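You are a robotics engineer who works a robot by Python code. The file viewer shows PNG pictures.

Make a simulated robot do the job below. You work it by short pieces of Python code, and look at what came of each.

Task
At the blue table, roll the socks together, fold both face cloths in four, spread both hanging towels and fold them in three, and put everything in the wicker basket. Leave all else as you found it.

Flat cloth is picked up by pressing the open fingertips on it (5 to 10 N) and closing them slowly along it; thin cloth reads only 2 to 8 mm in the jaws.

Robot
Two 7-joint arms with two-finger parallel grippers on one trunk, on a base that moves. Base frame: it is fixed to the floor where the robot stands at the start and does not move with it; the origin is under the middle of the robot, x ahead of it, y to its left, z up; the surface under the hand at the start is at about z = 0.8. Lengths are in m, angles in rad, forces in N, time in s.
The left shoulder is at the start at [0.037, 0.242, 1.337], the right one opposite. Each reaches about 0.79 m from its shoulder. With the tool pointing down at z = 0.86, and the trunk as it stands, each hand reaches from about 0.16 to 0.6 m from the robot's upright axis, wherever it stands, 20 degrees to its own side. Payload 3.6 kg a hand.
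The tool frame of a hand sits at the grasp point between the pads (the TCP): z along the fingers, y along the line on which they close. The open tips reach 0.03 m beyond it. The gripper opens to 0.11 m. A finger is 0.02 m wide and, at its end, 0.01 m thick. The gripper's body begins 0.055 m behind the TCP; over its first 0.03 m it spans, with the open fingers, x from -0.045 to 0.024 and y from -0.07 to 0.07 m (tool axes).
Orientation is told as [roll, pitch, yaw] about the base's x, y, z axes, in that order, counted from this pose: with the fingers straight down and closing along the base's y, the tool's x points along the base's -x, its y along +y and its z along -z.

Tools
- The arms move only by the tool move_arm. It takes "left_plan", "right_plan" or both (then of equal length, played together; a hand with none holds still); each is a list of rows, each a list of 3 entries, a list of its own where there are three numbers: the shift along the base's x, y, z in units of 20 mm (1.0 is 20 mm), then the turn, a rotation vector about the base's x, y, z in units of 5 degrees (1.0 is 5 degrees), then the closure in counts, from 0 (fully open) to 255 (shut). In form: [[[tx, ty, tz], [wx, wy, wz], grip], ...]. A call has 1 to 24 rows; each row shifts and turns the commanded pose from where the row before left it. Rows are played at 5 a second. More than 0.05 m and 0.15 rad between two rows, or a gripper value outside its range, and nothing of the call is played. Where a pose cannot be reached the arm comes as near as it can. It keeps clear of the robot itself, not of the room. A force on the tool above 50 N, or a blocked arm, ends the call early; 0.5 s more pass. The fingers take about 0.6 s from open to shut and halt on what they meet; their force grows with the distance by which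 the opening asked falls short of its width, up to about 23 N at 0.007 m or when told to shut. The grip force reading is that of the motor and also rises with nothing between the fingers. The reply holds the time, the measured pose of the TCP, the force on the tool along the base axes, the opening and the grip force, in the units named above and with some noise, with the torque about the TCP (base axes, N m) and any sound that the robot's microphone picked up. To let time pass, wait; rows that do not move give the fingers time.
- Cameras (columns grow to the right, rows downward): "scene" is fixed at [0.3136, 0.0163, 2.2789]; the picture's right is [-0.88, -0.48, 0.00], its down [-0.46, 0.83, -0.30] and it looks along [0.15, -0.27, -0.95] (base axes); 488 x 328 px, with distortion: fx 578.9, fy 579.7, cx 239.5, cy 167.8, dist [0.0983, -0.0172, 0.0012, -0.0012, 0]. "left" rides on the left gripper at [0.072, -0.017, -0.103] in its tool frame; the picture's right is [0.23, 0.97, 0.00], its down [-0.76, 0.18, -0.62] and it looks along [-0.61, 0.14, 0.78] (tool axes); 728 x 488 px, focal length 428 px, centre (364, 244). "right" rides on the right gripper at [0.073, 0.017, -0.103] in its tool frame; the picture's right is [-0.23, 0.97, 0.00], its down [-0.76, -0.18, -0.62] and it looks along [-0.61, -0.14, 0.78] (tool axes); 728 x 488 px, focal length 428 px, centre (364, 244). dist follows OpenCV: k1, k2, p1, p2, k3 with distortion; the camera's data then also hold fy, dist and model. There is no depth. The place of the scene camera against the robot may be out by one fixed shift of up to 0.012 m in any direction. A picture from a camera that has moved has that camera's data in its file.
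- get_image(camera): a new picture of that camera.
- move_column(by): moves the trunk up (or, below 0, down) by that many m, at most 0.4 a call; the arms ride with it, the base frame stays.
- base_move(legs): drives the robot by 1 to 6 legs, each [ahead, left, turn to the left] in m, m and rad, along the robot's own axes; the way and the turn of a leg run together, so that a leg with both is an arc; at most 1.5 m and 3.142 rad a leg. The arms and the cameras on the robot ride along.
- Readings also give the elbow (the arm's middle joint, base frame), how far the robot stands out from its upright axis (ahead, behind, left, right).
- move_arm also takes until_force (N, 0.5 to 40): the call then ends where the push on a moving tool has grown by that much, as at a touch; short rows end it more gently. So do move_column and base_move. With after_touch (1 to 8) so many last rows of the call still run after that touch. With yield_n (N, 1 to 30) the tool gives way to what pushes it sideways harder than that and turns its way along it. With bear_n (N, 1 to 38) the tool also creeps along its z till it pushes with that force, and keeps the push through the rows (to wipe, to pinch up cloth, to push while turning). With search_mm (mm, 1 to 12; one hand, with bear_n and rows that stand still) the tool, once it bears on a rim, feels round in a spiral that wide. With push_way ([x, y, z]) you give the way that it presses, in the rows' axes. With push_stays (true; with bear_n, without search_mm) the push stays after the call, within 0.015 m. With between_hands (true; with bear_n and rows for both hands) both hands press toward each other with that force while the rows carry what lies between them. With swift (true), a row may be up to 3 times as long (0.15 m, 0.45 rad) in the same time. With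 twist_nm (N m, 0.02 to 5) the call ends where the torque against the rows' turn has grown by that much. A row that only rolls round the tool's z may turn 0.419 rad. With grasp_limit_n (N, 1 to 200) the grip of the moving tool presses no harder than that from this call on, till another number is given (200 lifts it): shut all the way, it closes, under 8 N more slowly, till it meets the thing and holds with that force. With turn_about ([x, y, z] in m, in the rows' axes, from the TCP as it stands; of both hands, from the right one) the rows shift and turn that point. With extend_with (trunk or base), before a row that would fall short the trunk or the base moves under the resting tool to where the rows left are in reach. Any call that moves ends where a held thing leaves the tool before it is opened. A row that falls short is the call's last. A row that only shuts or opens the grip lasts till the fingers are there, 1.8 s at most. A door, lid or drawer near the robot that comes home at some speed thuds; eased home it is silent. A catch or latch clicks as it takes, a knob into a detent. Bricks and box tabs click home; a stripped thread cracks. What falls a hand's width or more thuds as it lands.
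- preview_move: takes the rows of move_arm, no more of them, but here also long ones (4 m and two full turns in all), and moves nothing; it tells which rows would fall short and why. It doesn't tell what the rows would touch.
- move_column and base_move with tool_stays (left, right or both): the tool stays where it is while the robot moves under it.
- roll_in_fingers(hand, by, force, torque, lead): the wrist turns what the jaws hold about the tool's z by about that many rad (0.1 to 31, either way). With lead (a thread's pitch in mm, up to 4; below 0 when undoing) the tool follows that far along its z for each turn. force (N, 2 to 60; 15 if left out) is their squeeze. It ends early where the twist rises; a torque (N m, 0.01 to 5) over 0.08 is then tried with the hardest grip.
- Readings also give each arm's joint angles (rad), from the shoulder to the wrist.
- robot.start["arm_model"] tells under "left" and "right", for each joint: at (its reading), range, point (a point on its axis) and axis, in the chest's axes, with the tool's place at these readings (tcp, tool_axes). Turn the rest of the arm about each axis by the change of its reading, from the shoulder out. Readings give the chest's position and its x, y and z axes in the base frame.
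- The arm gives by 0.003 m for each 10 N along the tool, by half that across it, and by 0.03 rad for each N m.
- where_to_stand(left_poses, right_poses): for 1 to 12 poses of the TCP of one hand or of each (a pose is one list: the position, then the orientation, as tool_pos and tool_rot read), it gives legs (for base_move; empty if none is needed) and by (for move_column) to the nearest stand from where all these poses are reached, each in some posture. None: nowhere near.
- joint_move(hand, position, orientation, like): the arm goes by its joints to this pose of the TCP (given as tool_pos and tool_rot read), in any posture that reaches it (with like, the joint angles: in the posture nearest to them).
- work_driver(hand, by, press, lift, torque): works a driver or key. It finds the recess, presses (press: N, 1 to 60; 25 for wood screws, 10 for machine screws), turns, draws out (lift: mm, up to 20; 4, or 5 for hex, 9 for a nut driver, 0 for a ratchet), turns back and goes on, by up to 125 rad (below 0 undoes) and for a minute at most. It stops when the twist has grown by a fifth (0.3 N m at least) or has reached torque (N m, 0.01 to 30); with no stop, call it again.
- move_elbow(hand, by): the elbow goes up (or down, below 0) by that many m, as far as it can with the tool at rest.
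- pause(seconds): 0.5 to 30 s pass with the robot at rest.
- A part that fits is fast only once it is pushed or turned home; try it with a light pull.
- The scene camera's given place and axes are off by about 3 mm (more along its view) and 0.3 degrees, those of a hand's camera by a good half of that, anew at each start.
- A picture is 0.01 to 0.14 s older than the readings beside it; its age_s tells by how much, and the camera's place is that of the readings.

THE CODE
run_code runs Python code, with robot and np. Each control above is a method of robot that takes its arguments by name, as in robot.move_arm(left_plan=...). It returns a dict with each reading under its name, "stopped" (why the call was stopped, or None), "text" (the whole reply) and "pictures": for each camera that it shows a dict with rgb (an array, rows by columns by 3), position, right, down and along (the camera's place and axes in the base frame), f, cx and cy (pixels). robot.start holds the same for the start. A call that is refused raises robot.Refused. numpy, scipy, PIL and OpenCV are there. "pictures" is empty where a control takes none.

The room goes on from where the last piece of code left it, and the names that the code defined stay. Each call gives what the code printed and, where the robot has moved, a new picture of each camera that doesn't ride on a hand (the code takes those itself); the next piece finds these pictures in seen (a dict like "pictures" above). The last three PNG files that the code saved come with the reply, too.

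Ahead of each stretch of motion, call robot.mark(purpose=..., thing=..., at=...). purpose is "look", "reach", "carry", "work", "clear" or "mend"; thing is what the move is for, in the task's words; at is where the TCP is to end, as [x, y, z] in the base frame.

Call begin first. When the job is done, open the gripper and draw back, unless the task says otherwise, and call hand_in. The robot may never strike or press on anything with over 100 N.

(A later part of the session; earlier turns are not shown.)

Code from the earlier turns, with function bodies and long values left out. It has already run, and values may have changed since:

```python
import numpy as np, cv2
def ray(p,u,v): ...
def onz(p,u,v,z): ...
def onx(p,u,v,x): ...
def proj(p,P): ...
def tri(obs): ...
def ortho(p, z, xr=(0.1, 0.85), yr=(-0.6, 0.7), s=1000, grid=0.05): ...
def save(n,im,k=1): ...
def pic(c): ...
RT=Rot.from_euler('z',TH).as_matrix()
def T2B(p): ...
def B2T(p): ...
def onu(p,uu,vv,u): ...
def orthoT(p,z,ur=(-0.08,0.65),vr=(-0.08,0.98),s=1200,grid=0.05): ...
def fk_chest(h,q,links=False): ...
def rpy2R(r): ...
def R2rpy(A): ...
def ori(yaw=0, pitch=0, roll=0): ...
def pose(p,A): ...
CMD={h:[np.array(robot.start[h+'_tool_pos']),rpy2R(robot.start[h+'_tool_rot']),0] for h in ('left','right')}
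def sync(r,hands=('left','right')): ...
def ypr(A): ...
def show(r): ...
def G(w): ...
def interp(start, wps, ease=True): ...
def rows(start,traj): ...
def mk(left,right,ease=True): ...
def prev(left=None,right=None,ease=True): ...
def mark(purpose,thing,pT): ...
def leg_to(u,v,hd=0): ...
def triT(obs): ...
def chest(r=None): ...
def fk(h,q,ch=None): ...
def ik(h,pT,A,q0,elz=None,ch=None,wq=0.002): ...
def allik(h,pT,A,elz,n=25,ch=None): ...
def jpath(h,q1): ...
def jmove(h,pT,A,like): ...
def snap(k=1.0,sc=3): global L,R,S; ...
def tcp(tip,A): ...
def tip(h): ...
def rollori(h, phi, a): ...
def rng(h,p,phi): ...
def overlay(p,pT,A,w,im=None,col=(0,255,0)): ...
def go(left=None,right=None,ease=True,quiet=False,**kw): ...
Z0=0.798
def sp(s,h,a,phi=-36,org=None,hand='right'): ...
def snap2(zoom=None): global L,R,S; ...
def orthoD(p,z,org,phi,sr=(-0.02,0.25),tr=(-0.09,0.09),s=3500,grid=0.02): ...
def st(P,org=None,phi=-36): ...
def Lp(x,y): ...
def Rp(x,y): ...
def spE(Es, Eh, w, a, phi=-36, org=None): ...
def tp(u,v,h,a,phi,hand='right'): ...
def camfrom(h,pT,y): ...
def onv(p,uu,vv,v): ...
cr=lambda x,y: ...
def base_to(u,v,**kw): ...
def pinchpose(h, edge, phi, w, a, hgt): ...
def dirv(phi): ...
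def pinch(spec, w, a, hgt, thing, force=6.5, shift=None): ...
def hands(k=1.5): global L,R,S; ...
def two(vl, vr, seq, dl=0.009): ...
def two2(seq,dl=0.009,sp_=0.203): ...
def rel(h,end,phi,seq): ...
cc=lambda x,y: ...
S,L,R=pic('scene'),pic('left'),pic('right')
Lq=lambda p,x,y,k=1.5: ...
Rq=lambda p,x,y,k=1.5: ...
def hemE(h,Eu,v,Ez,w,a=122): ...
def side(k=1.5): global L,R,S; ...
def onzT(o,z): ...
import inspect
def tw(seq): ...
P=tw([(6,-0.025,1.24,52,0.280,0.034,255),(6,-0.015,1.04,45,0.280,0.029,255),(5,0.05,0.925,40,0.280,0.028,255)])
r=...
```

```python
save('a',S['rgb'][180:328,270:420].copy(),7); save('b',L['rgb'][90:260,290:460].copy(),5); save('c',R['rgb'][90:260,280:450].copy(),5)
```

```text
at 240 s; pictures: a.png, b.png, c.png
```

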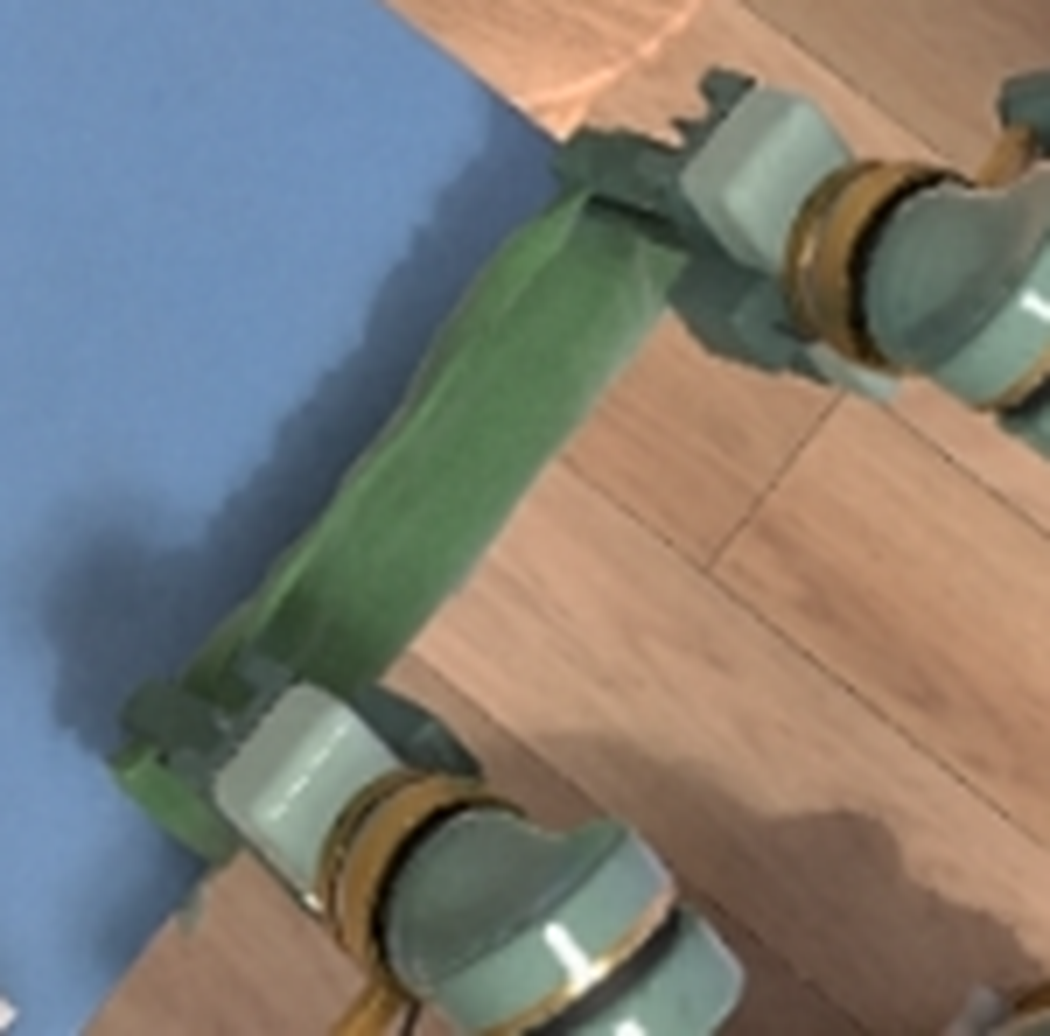

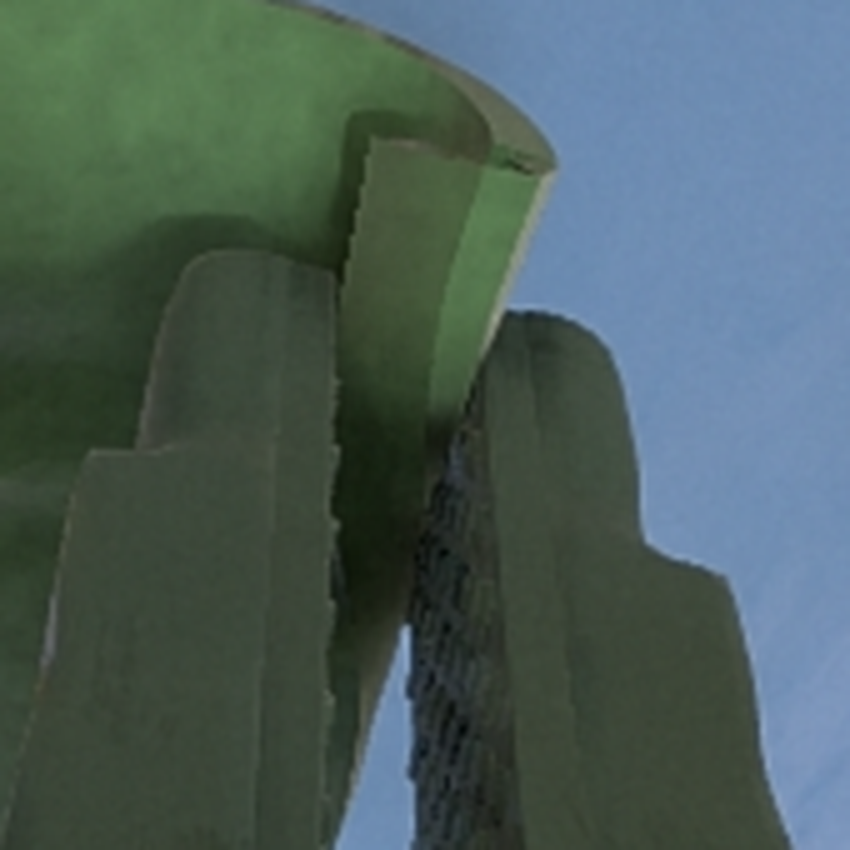

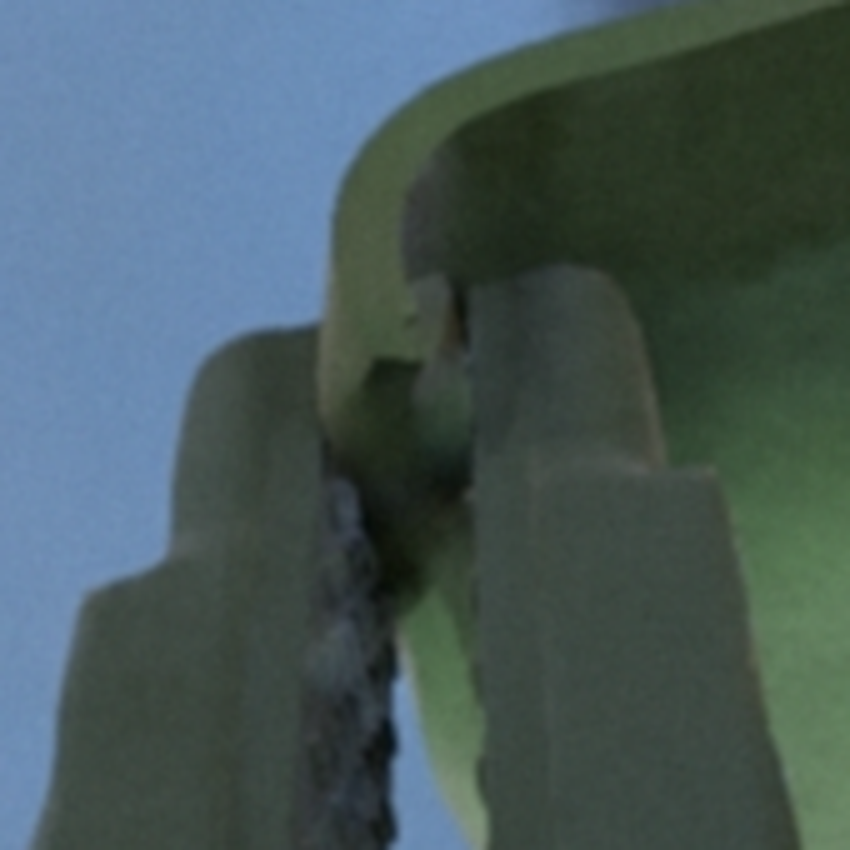

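```python
mark('work','green towel',[0.305,0.03,0.89])
r=base_to(-0.268,0.183)
print(tip('left'),tip('right'))
snap(1.0,2)
```

```text
t 244.2 stopped: None
l T [0.3025 0.2852 0.8886] ypr [-89.9  -0.   39.9] F [-0.3 -1.5 -1. ] w 0.0081 gf 12.8 q [ 1.21  0.48 -1.14  1.93  1.11 -1.97  0.24] el [0.07 0.55 0.97]
r T [0.3032 0.033  0.8886] ypr [ 90.3   0.2 -40. ] F [-0.9  0.3  0.1] w 0.0081 gf 13.4 q [ 1.16  0.62 -1.08  2.    1.1  -1.87  0.13] el [ 0.05 -0.22  0.97]
base T [-0.2684  0.1861] -0.1 chest [-0.1927  0.184   1.1188] -0.215 out [0.6, 0.32, 0.43, 0.48]
[]
[0.3217 0.2852 0.8656] [0.3225 0.0332 0.8656]
at 244 s; pictures: scene, a.png, b.png, c.png
```

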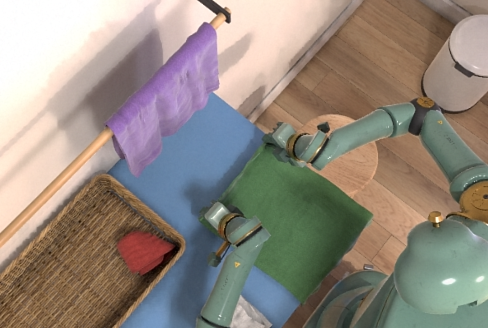

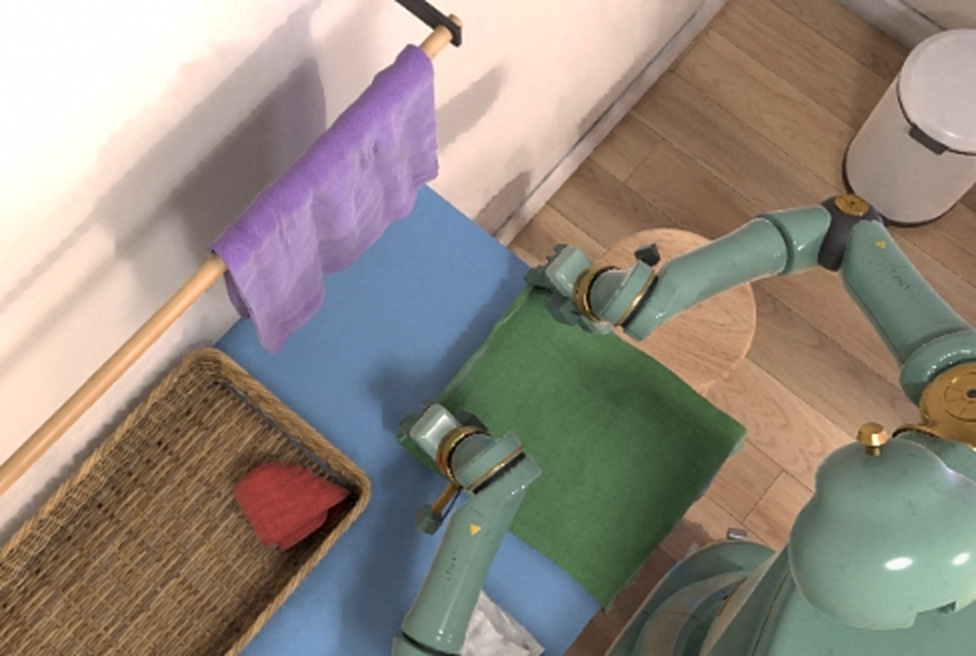

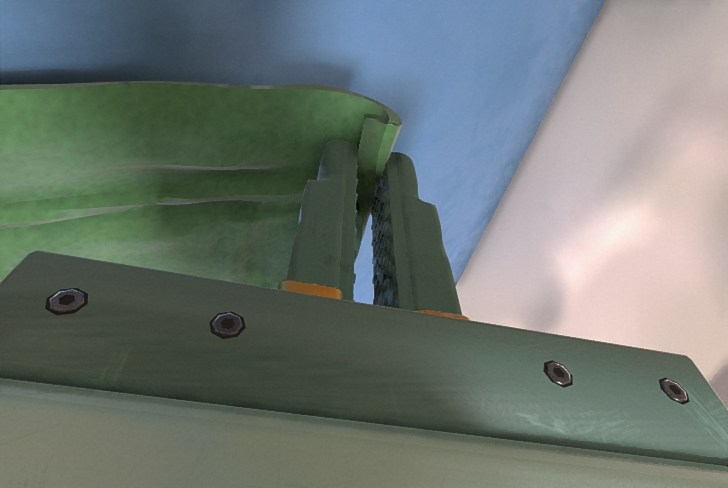

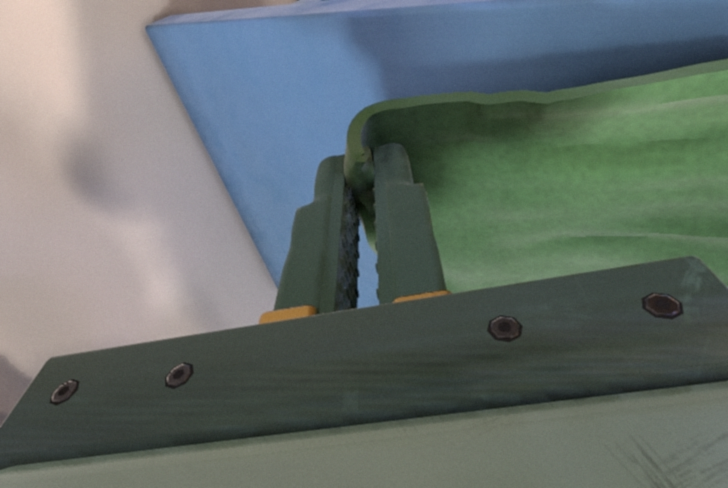

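```python
save('a',orthoT(S,0.803,(-0.08,0.62),(-0.08,0.5),1600))
P=tw([(5,0.41,0.85,36,0.288,0.037,255),(4,0.465,0.835,33,0.288,0.037,255)])
prev(*P)
A=P[0][-1][2]; pT=P[0][-1][1]
for nm,c in (('cam low corner',(0.083,-0.033,-0.094)),('cam inner',(0.061,-0.033,-0.112)),('cam outer',(0.101,-0.033,-0.116)),('body',(0.024,-0.07,-0.055))):
    print(nm,pT+(A@np.array(c))@RT)
```

```text
left rows 9 max step 0.024 0.014
right rows 9 max step 0.024 0.014
(every 1) every row is in reach
cam low corner [0.3698 0.371  0.921 ]
cam inner [0.36   0.349  0.9361]
cam outer [0.3578 0.389  0.9395]
body [0.36   0.312  0.8682]
at 245 s; pictures: scene, a.png
```

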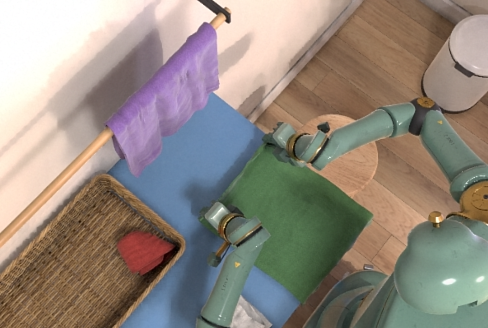

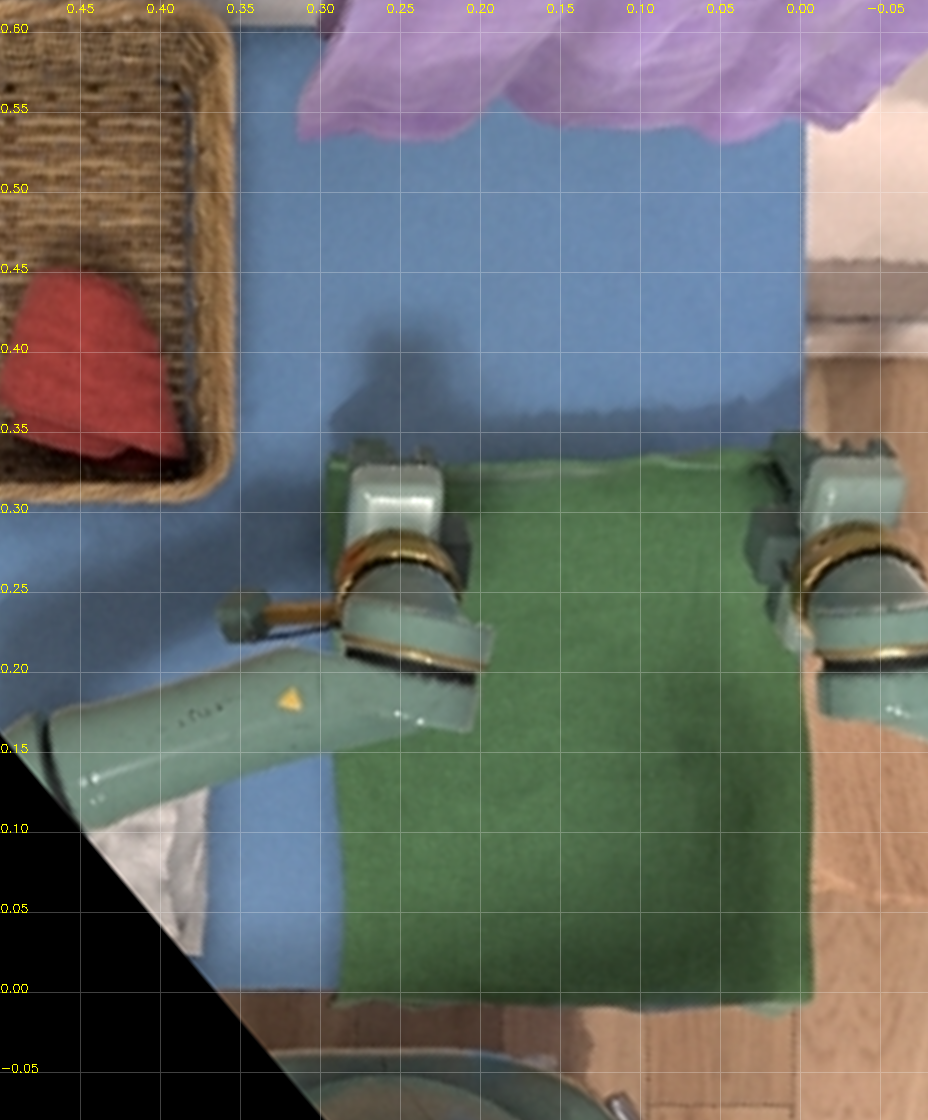

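```python
P=tw([(5,0.40,0.85,36,0.302,0.051,255),(5,0.468,0.835,33,0.305,0.054,255)])
r=prev(*P)
if 'every row is in reach' in r['text']:
    mark('work','green towel',P[1][-1][1])
    r=go(*P)
    snap(1.0,2); save('a',orthoT(S,0.803,(-0.08,0.62),(-0.08,0.5),1600))
```

```text
left rows 10 max step 0.022 0.014
right rows 10 max step 0.022 0.014
(every 1) every row is in reach
t 247.9 stopped: None
l T [0.4515 0.3052 0.8598] ypr [-89.9   0.1  33. ] F [-0.4 -1.3 -0.8] w 0.0081 gf 12.9 q [ 1.37  0.24 -1.09  1.09  1.08 -1.49 -0.38] el [0.11 0.48 1.  ]
r T [0.4522 0.0538 0.8594] ypr [ 90.1  -0.2 -32.9] F [-0.5  0.3  0.2] w 0.0078 gf 13.2 q [ 1.36  0.26 -1.07  1.1   1.08 -1.5  -0.4 ] el [ 0.11 -0.11  1.  ]
base T [-0.2685  0.1861] -0.1 chest [-0.1922  0.184   1.1188] -0.216 out [0.75, 0.32, 0.37, 0.38]
at 248 s; pictures: scene, b.png, c.png, a.png
```

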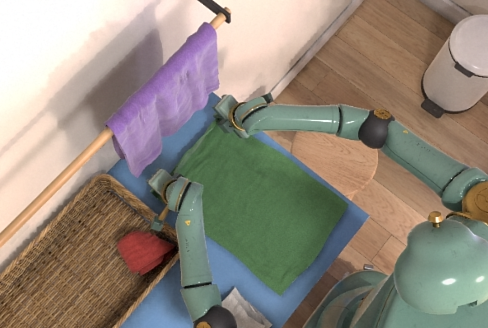

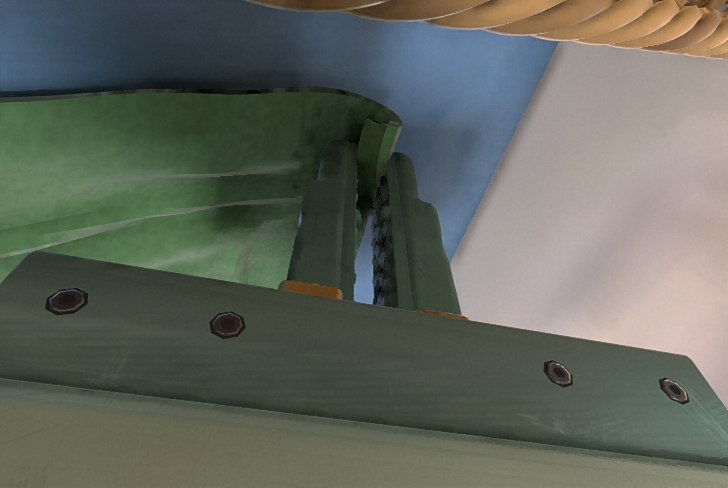

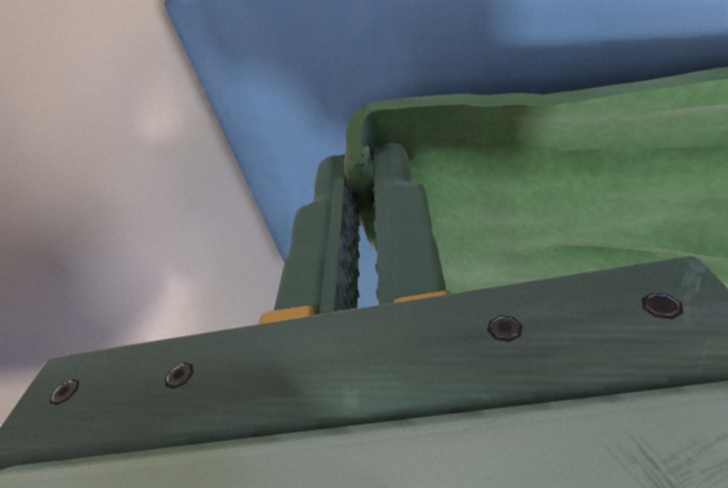

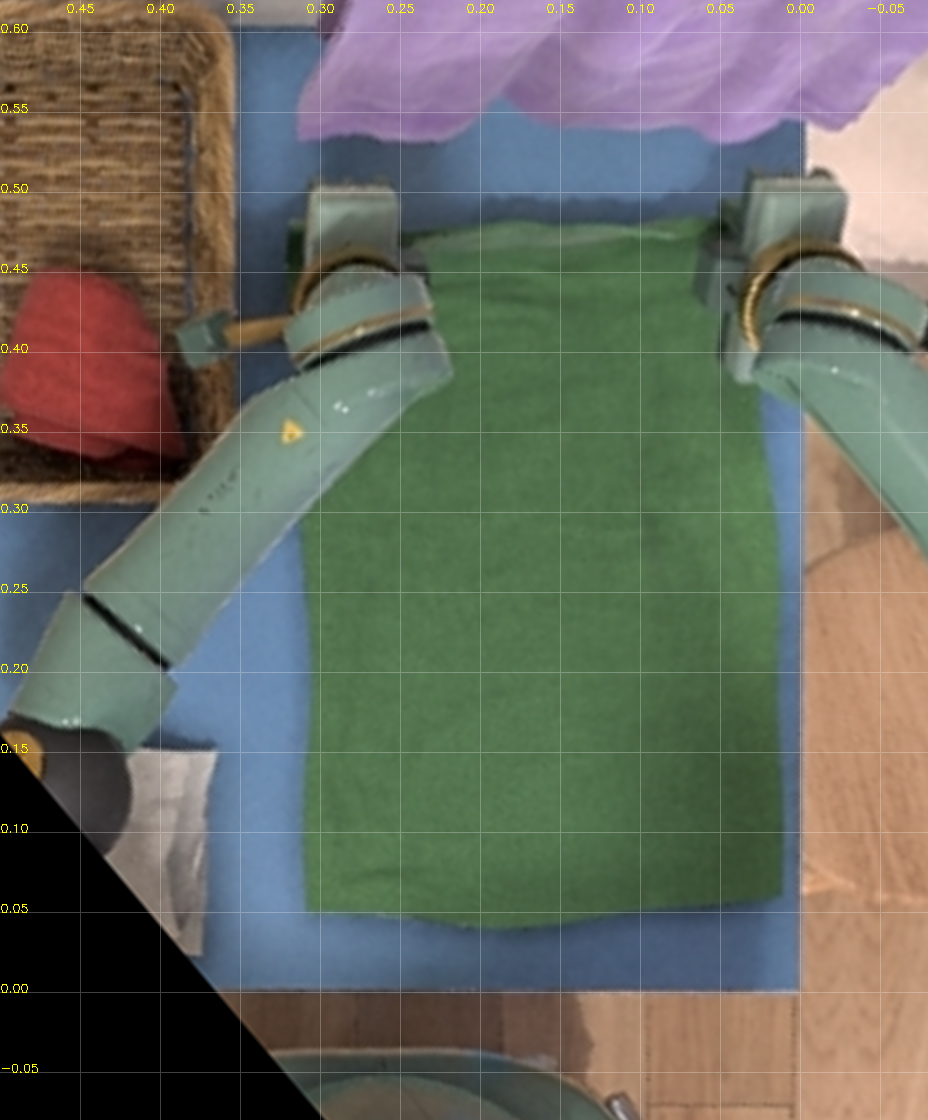

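```python
g0=G(0.022); gp=G(0.032)
P1=tw([(2,0.476,0.824,34,0.305,0.054,255),(2,0.478,0.824,34,0.305,0.054,g0),(3,0.503,0.821,35,0.305,0.054,g0)])
P2=tw([(3,0.485,0.862,35,0.303,0.053,g0),(5,0.33,0.905,26,0.295,0.047,gp),(5,0.15,0.89,10,0.287,0.040,gp),(4,0.072,0.848,3,0.283,0.038,gp)])
r=prev(P1[0]+P2[0],P1[1]+P2[1])
if 'every row is in reach' in r['text']:
    mark('work','green towel',P1[1][-1][1]); r=go(*P1,ease=False,quiet=True)
    mark('reach','green towel',P2[1][-1][1]); r=go(*P2)
    snap(1.0,2); save('a',orthoT(S,0.803,(-0.08,0.62),(-0.08,0.5),1600))
```

```text
left rows 24 max step 0.038 0.056
right rows 24 max step 0.038 0.056
(every 1) every row is in reach
t 254.5 stopped: None
l T [0.0704 0.2821 0.8788] ypr [-89.9  -0.1   2.9] F [-0.1 -0.1 -0.1] w 0.033 gf 0.0 q [ 1.45  0.56 -1.44  2.38  2.06 -2.18  0.97] el [0.09 0.57 1.03]
r T [0.0706 0.0381 0.8777] ypr [89.8 -0.1 -2.8] F [ 0.1  0.2 -0.4] w 0.0322 gf 0.1 q [ 1.4   0.74 -1.37  2.46  2.05 -2.18  0.85] el [ 0.06 -0.25  1.03]
base T [-0.2685  0.1861] -0.1 chest [-0.1925  0.1843  1.1187] -0.216 out [0.43, 0.32, 0.44, 0.5]
at 254 s; pictures: scene, b.png, c.png, a.png
```

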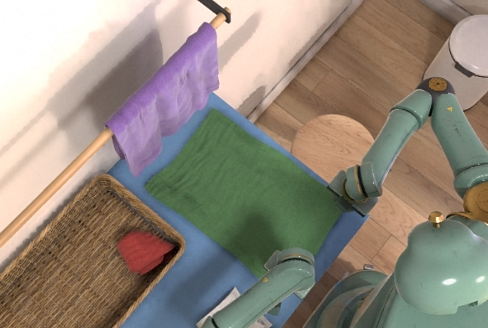

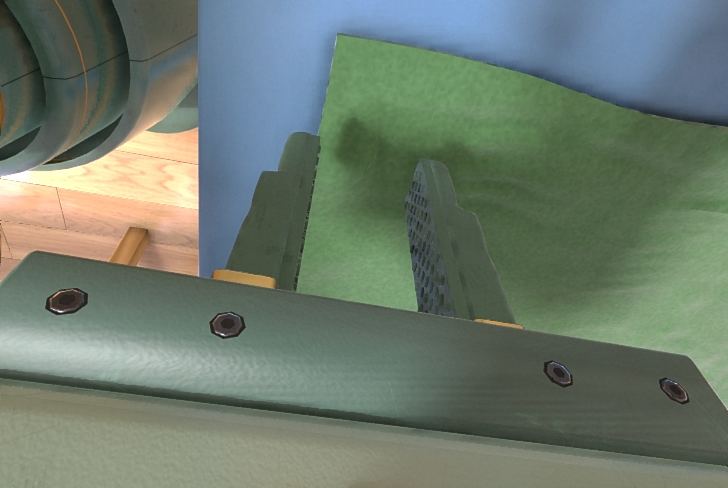

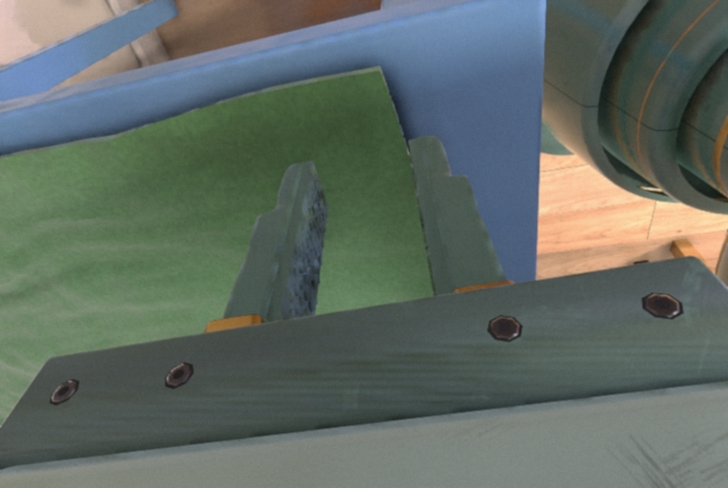

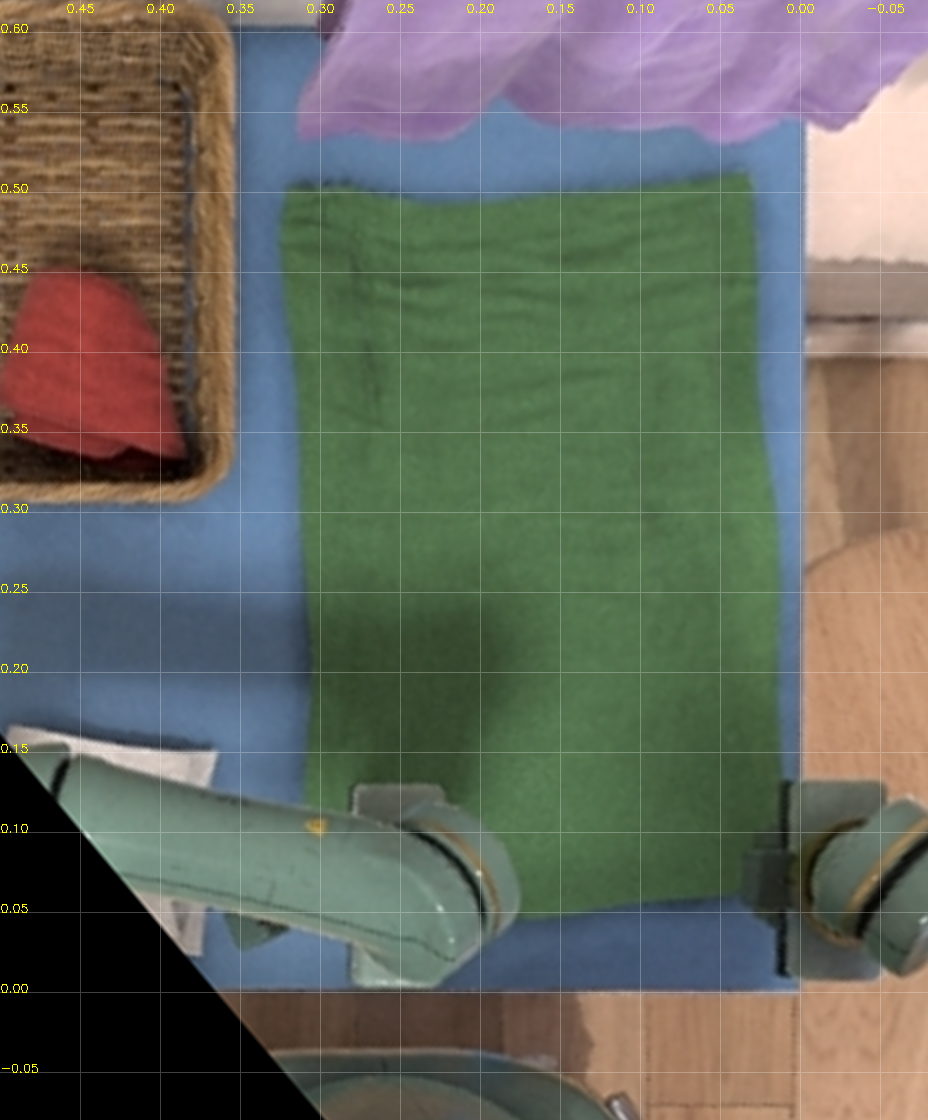

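```python
for z in (0.802,0.805):
    print('L',[onzT((L,*p),z).round(4) for p in ((337,34),(328,80),(320,130),(297,285))], 'table edge',onzT((L,199,150),0.798).round(4))
    print('R',[onzT((R,*p),z).round(4) for p in ((381,67),(395,105),(409,150),(435,290))], 'table edge',onzT((R,541,150),0.798).round(4))
print(tip('left'),tip('right'))
```

```text
L [array([0.0564, 0.3143, 0.802 ]), array([0.0561, 0.2965, 0.802 ]), array([0.0565, 0.2744, 0.802 ]), array([0.0593, 0.1779, 0.802 ])] table edge [0.0043 0.2515 0.798 ]
R [array([0.0618, 0.017 , 0.802 ]), array([0.0592, 0.0334, 0.802 ]), array([0.0569, 0.055 , 0.802 ]), array([0.0568, 0.1455, 0.802 ])] table edge [-0.0012  0.0693  0.798 ]
L [array([0.0562, 0.315 , 0.805 ]), array([0.0559, 0.2975, 0.805 ]), array([0.0564, 0.2757, 0.805 ]), array([0.0591, 0.1809, 0.805 ])] table edge [0.0043 0.2515 0.798 ]
R [array([0.0615, 0.0161, 0.805 ]), array([0.059 , 0.0322, 0.805 ]), array([0.0567, 0.0535, 0.805 ]), array([0.0567, 0.1424, 0.805 ])] table edge [-0.0012  0.0693  0.798 ]
[0.072 0.283 0.848] [0.072 0.038 0.848]
at 254 s; pictures: none, as the robot has not moved
```

```python
r=pinch({'left':((0.056,0.289),0),'right':((0.059,0.041),0)},0.031,4,0.005,'green towel')
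print(tip('left'),tip('right')); hands(1.3)
```

```text
t 258.1 stopped: None
l T [0.0796 0.2882 0.8313] ypr [-89.8   0.2   4. ] F [-1.3 -1.1  5.9] w 0.0042 gf 23.0 q [ 1.29  0.59 -1.44  2.33  1.84 -2.15  0.85] el [0.07 0.58 0.99]
r T [0.0824 0.0411 0.8303] ypr [90.1 -0.2 -4. ] F [-2.2  0.6  6.6] w 0.0042 gf 23.3 q [ 1.22  0.73 -1.37  2.38  1.83 -2.16  0.74] el [ 0.04 -0.24  0.99]
base T [-0.2685  0.1861] -0.1 chest [-0.1933  0.1843  1.119 ] -0.215 out [0.41, 0.32, 0.45, 0.5]
[0.0817 0.2881 0.8014] [0.0845 0.0409 0.8004]
at 258 s; pictures: scene, b.png, c.png
```

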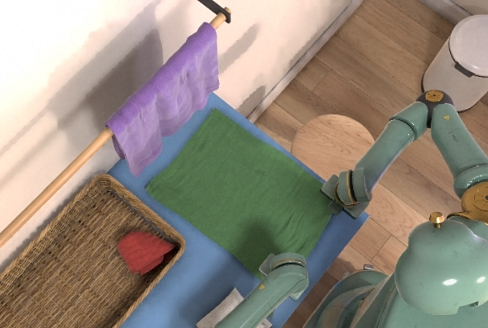

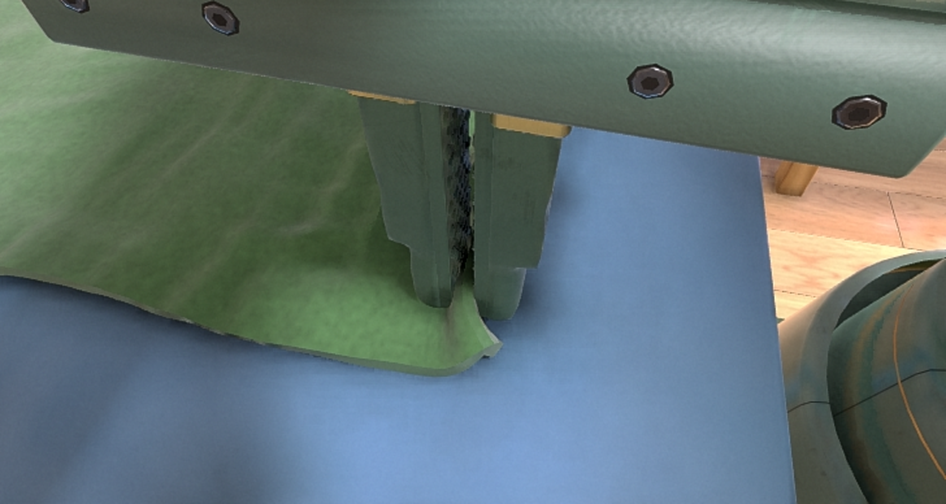

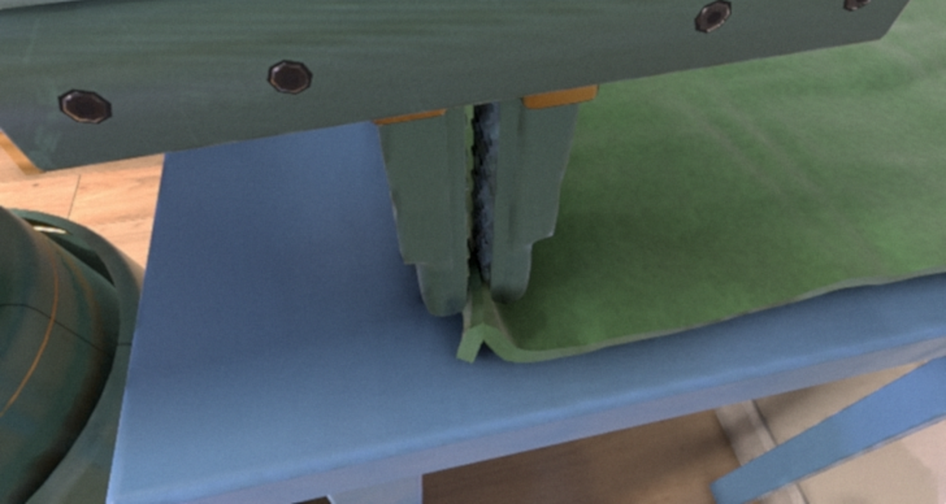

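```python
P=tw([(3,0.075,Z0+0.05,0,0.291,0.044,255),(4,0.05,Z0+0.125,-8,0.295,0.048,255),(3,0.03,Z0+0.17,-14,0.297,0.050,255)])
r=prev(*P)
if 'every row is in reach' in r['text']:
    mark('work','green towel',P[1][-1][1]); r=go(*P)
    snap(1.0,2); save('a',orthoT(S,0.803,(-0.08,0.62),(-0.08,0.5),1600))
```

```text
left rows 10 max step 0.02 0.035
right rows 10 max step 0.02 0.035
(every 1) every row is in reach
t 260.6 stopped: None
l T [0.0384 0.297  0.9956] ypr [-90.    0.1 -13.8] F [0.1 0.  0.2] w 0.0042 gf 24.0 q [ 1.82  0.61 -1.34  2.32  2.7  -2.09  0.9 ] el [0.1  0.58 1.13]
r T [0.0381 0.0498 0.9957] ypr [89.7  0.4 13.9] F [-0.3  0.4 -0.2] w 0.0042 gf 23.0 q [ 1.8   0.69 -1.32  2.35  2.73 -2.12  0.88] el [ 0.08 -0.24  1.12]
base T [-0.2685  0.1861] -0.1 chest [-0.1923  0.1843  1.1188] -0.216 out [0.44, 0.32, 0.46, 0.49]
at 261 s; pictures: scene, b.png, c.png, a.png
```

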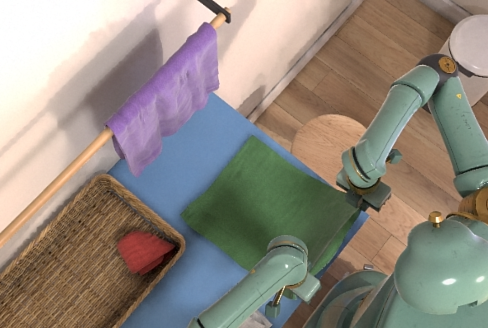

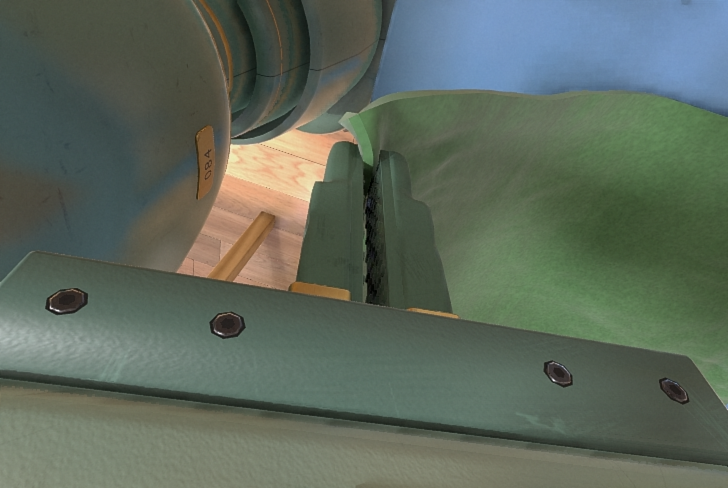

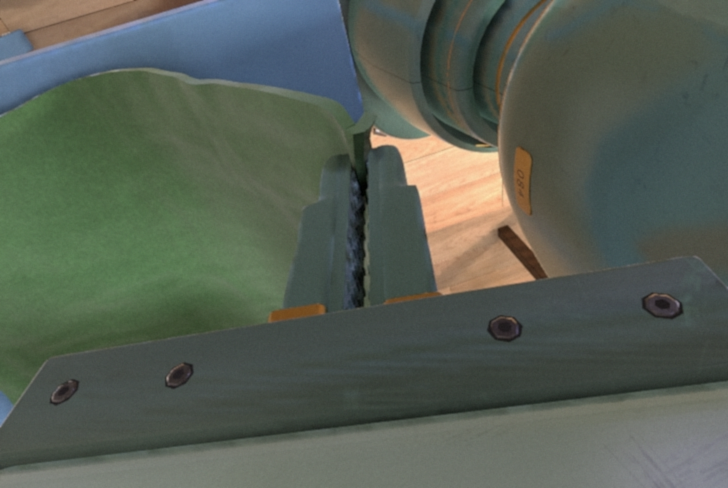

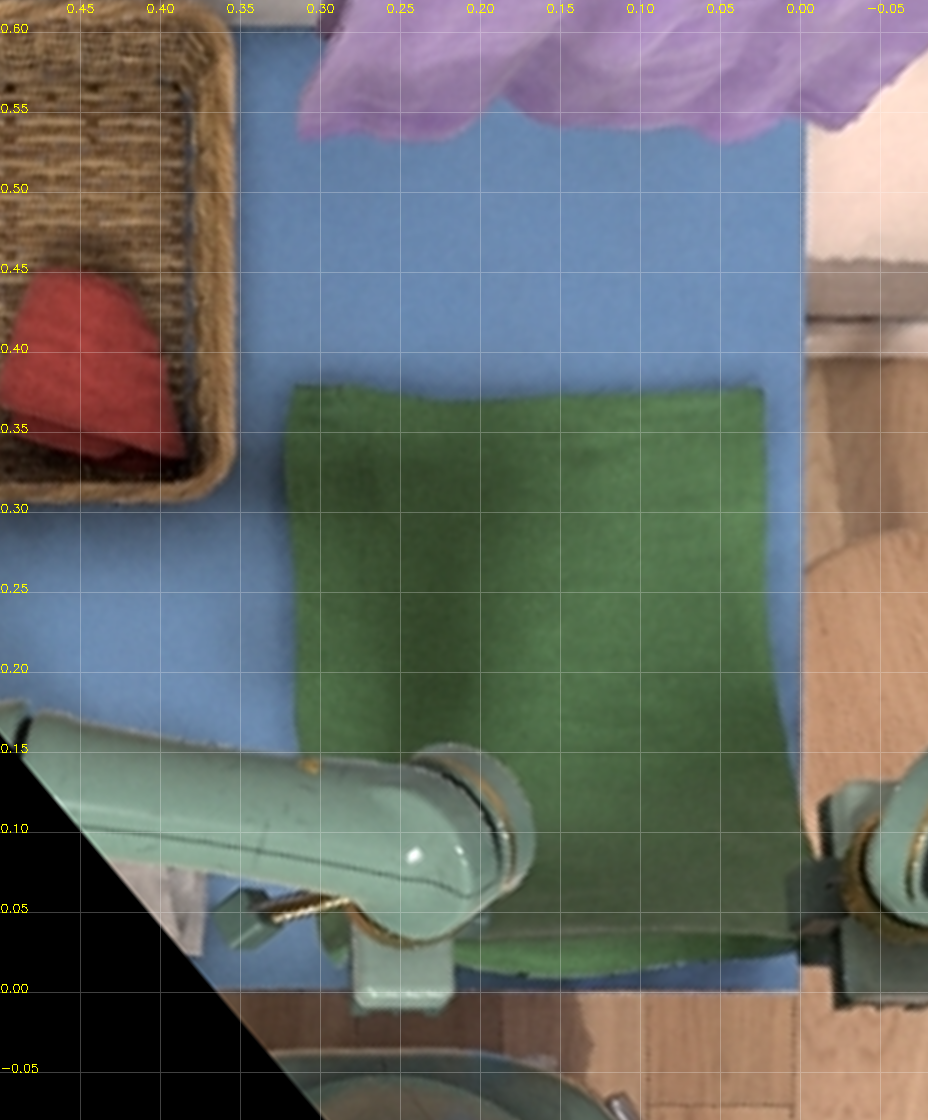

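```python
def tws(e,seq,vl,vr,dl=0.005):
    return ([(n,*tp(e+s+dl,vl,h,a,0,'left'),g) for n,s,h,a,g in seq],[(n,*tp(e+s,vr,h,a,0,'right'),g) for n,s,h,a,g in seq])
e=0.183; g0=G(0.02); gp=G(0.031)
P1=tws(e,[(3,-0.105,0.120,-26,255),(3,-0.057,0.082,-34,255),(3,-0.017,0.041,-38,255),(3,0,0.019,-39,255)],0.297,0.050)
P2=tws(e,[(3,-0.004,0.025,-37,g0),(4,0.009,0.019,-12,g0),(3,0.037,0.015,-4,g0)],0.297,0.050)
P3=tws(0,[(3,0.26,0.04,-2,gp),(5,0.358,0.032,0,gp)],0.297,0.051)
r=prev(P1[0]+P2[0]+P3[0],P1[1]+P2[1]+P3[1])
if 'every row is in reach' in r['text']:
    mark('work','green towel',P1[1][-1][1]); r=go(*P1,quiet=True)
    mark('work','green towel',P2[1][-1][1]); r=go(*P2,quiet=True)
    mark('reach','green towel',P3[1][-1][1]); r=go(*P3)
    snap(1.0,2); save('a',orthoT(S,0.805,(-0.08,0.62),(-0.08,0.5),1600))
```

```text
left rows 30 max step 0.032 0.109
right rows 30 max step 0.03 0.109
(every 2) every row is in reach
t 269.3 stopped: None
l T [0.3625 0.2977 0.8586] ypr [-90.1   0.   -0.2] F [-0.1 -0.1  0.2] w 0.0311 gf 0.1 q [ 1.44  0.19 -1.08  1.    1.79 -2.13 -0.15] el [0.12 0.46 1.02]
r T [0.3578 0.051  0.8594] ypr [89.9  0.3  0.2] F [-0.5  0.2  0.3] w 0.0311 gf 0.1 q [ 1.41  0.25 -1.04  1.07  1.8  -2.17 -0.13] el [ 0.12 -0.11  1.01]
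base T [-0.2685  0.1861] -0.1 chest [-0.192   0.1844  1.1182] -0.216 out [0.69, 0.32, 0.35, 0.37]
at 269 s; pictures: scene, b.png, c.png, a.png
```

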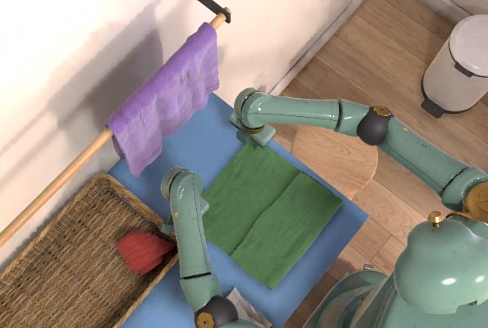

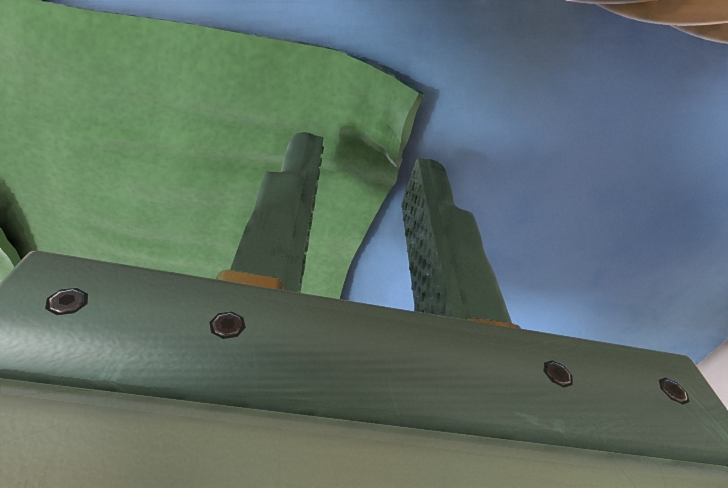

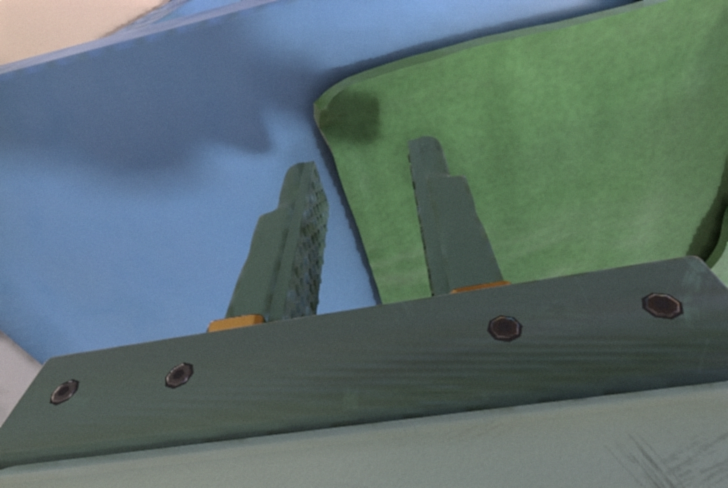

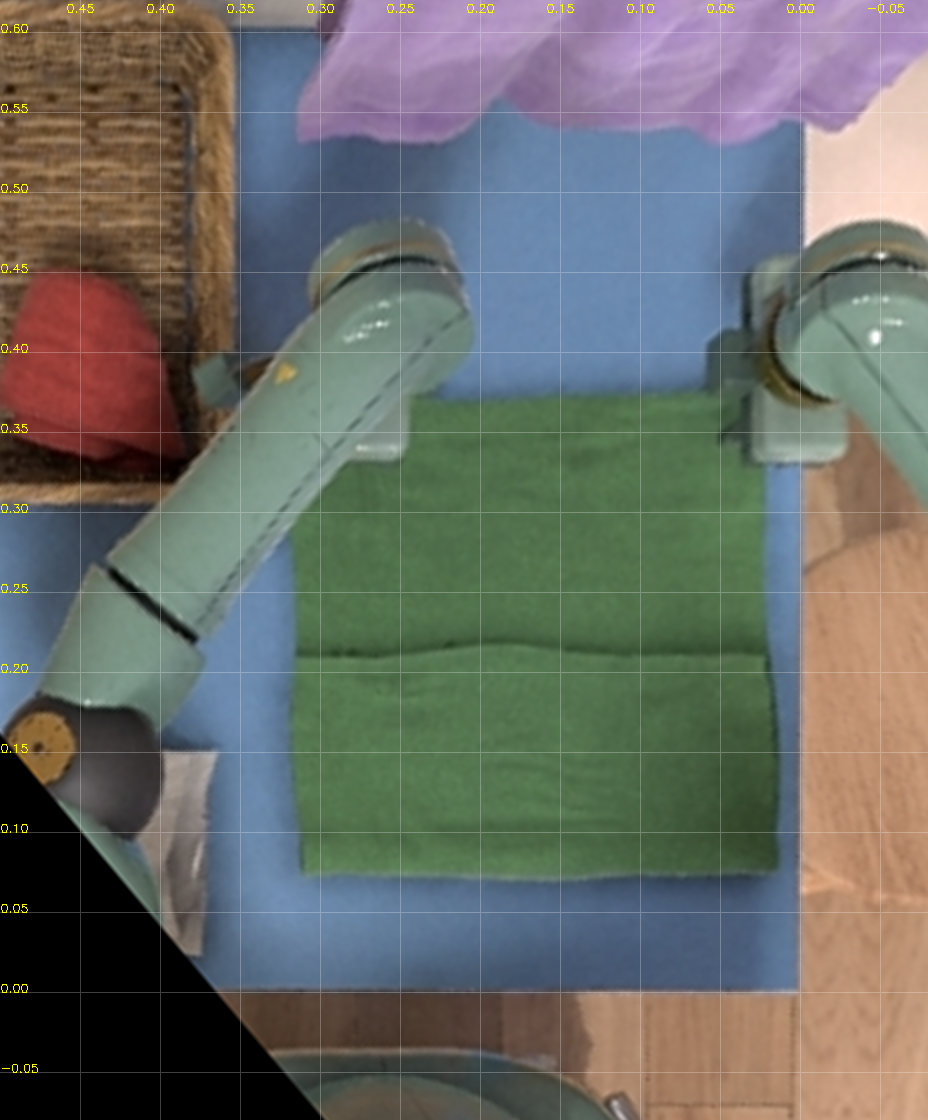

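```python
for z in (0.802,0.808):
    print('L',[onzT((L,*p),z).round(4) for p in ((421,93),(408,135),(398,175),(370,228),(341,297))], 'side',[onzT((L,*p),z).round(4) for p in ((350,55),(200,27))])
    print('R',[onzT((R,*p),z).round(4) for p in ((314,108),(330,150),(352,215),(381,303))], 'side',[onzT((R,*p),z).round(4) for p in ((350,78),(500,35))])
save('b',L['rgb'][40:260,290:480].copy(),4)
e=0.096
P1=tws(e,[(3,0.235,0.04,2,255),(3,0.185,0.095,12,255),(3,0.115,0.125,22,255),(3,0.06,0.086,28,255),(3,0.018,0.045,28,255),(3,0,0.022,27,255)],0.297,0.050)
prev(*P1)
```

```text
L [array([0.3791, 0.3216, 0.802 ]), array([0.3792, 0.3045, 0.802 ]), array([0.3802, 0.2863, 0.802 ]), array([0.3752, 0.2566, 0.802 ]), array([0.3709, 0.209 , 0.802 ])] side [array([0.3506, 0.3287, 0.802 ]), array([0.299 , 0.3259, 0.802 ])]
R [array([0.3723, 0.0339, 0.802 ]), array([0.3712, 0.0521, 0.802 ]), array([0.3704, 0.0854, 0.802 ]), array([0.3693, 0.1449, 0.802 ])] side [array([0.3562, 0.0263, 0.802 ]), array([0.3024, 0.024 , 0.802 ])]
L [array([0.3779, 0.3234, 0.808 ]), array([0.3779, 0.307 , 0.808 ]), array([0.3789, 0.2895, 0.808 ]), array([0.3741, 0.2609, 0.808 ]), array([0.3699, 0.2151, 0.808 ])] side [array([0.3504, 0.3302, 0.808 ]), array([0.3007, 0.3276, 0.808 ])]
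R [array([0.3711, 0.0318, 0.808 ]), array([0.37  , 0.0493, 0.808 ]), array([0.3692, 0.0813, 0.808 ]), array([0.3682, 0.1386, 0.808 ])] side [array([0.3556, 0.0244, 0.808 ]), array([0.3038, 0.0223, 0.808 ])]
left rows 18 max step 0.029 0.058
right rows 18 max step 0.029 0.058
(every 1) left hand would fall short: row 16 (row 16: joint 4 at its end (1 is at the shoulder); short by 0.007 m and 0.0 rad; the last pose is in reach with the trunk moved by 0.05 m; with extend_with the robot looks for a place from which the rows are in reach)
right hand would fall short: row 14, 15, 16, 18 (row 14: joint 4 at its end (1 is at the shoulder); short by 0.022 m and 0.0 rad; the last pose is in reach with the trunk moved by 0.05 m; with extend_with the robot looks for a place from which the rows are in reach)
at 269 s; pictures: scene, b.png
```

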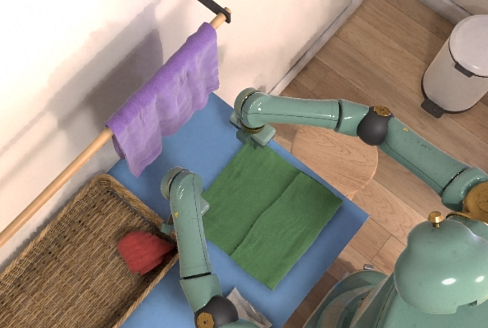

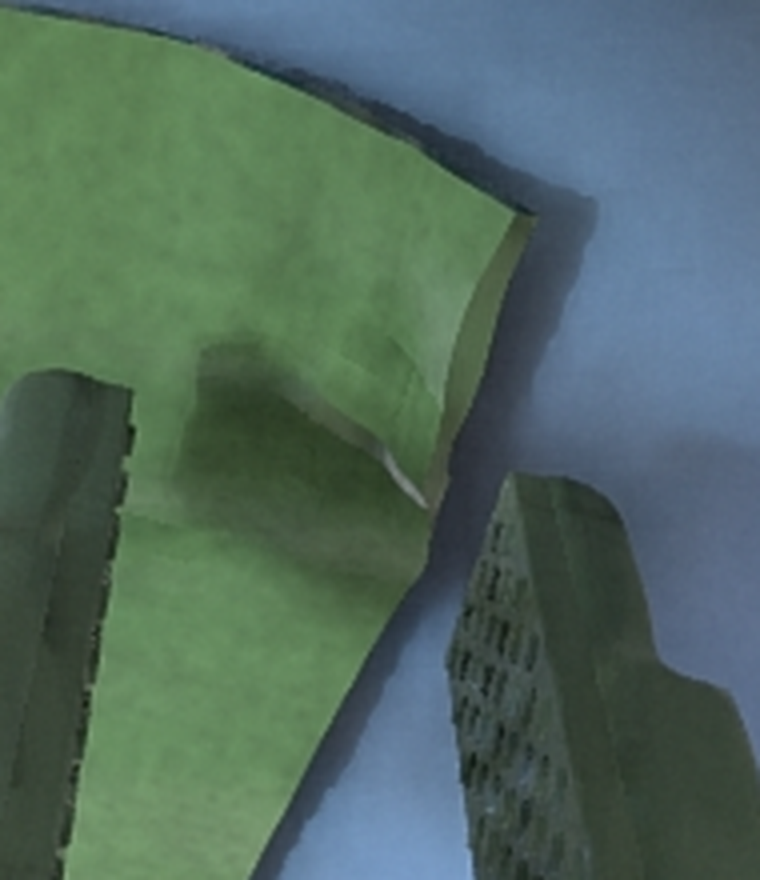

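```python
def pinchu(edges,sgn,w,a,hgt,thing,force=6.5,n=3):
    # edge pinch with the closing line along u; sgn=+1: the cloth lies beyond the edge, -1: this side of it
    P={}
    for h,e in edges.items():
        A=rollori(h,0,sgn*a); P[h]=(tcp([e[0]+sgn*(w/2-0.003),e[1],Z0+hgt],A),A,G(w))
    mark('reach',thing,list(P.values())[0][0])
    go(**{h:[(n,*P[h])] for h in P},quiet=True)
    return go(**{h:[(2,None,None,None),(6,B2T(CMD[h][0])+sgn*(w/2-0.002)*dirv(0),None,255),(3,None,None,255)] for h in P},ease=False,bear_n=force)
E={'left':(0.3795,0.301),'right':(0.3712,0.051)}
r=prev(*[[(3,*tp(E[h][0]-0.0125,E[h][1],0.005,-3,0,h),None)] for h in E])
if 'every row is in reach' in r['text']:
    r=pinchu(E,-1,0.031,3,0.005,'green towel')
    print(tip('left'),tip('right')); hands(1.3)
```

```text
left rows 3 max step 0.013 0.017
right rows 3 max step 0.013 0.017
(every 1) every row is in reach
t 272.9 stopped: None
l T [0.3553 0.2997 0.8313] ypr [-90.3  -0.1  -2.8] F [ 0.7 -0.4  7.8] w 0.0045 gf 22.5 q [ 1.4   0.18 -1.08  0.95  1.77 -2.11 -0.2 ] el [0.12 0.46 1.01]
r T [0.3466 0.0513 0.8299] ypr [90.  -0.   2.8] F [1.5 0.5 4.9] w 0.0062 gf 4.4 q [ 1.36  0.24 -1.04  1.05  1.78 -2.15 -0.15] el [ 0.11 -0.11  1.  ]
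base T [-0.2685  0.1861] -0.1 chest [-0.1928  0.1843  1.1181] -0.216 out [0.69, 0.32, 0.35, 0.37]
[0.3538 0.2998 0.8013] [0.3451 0.0513 0.7999]
at 273 s; pictures: scene, b.png, c.png
```

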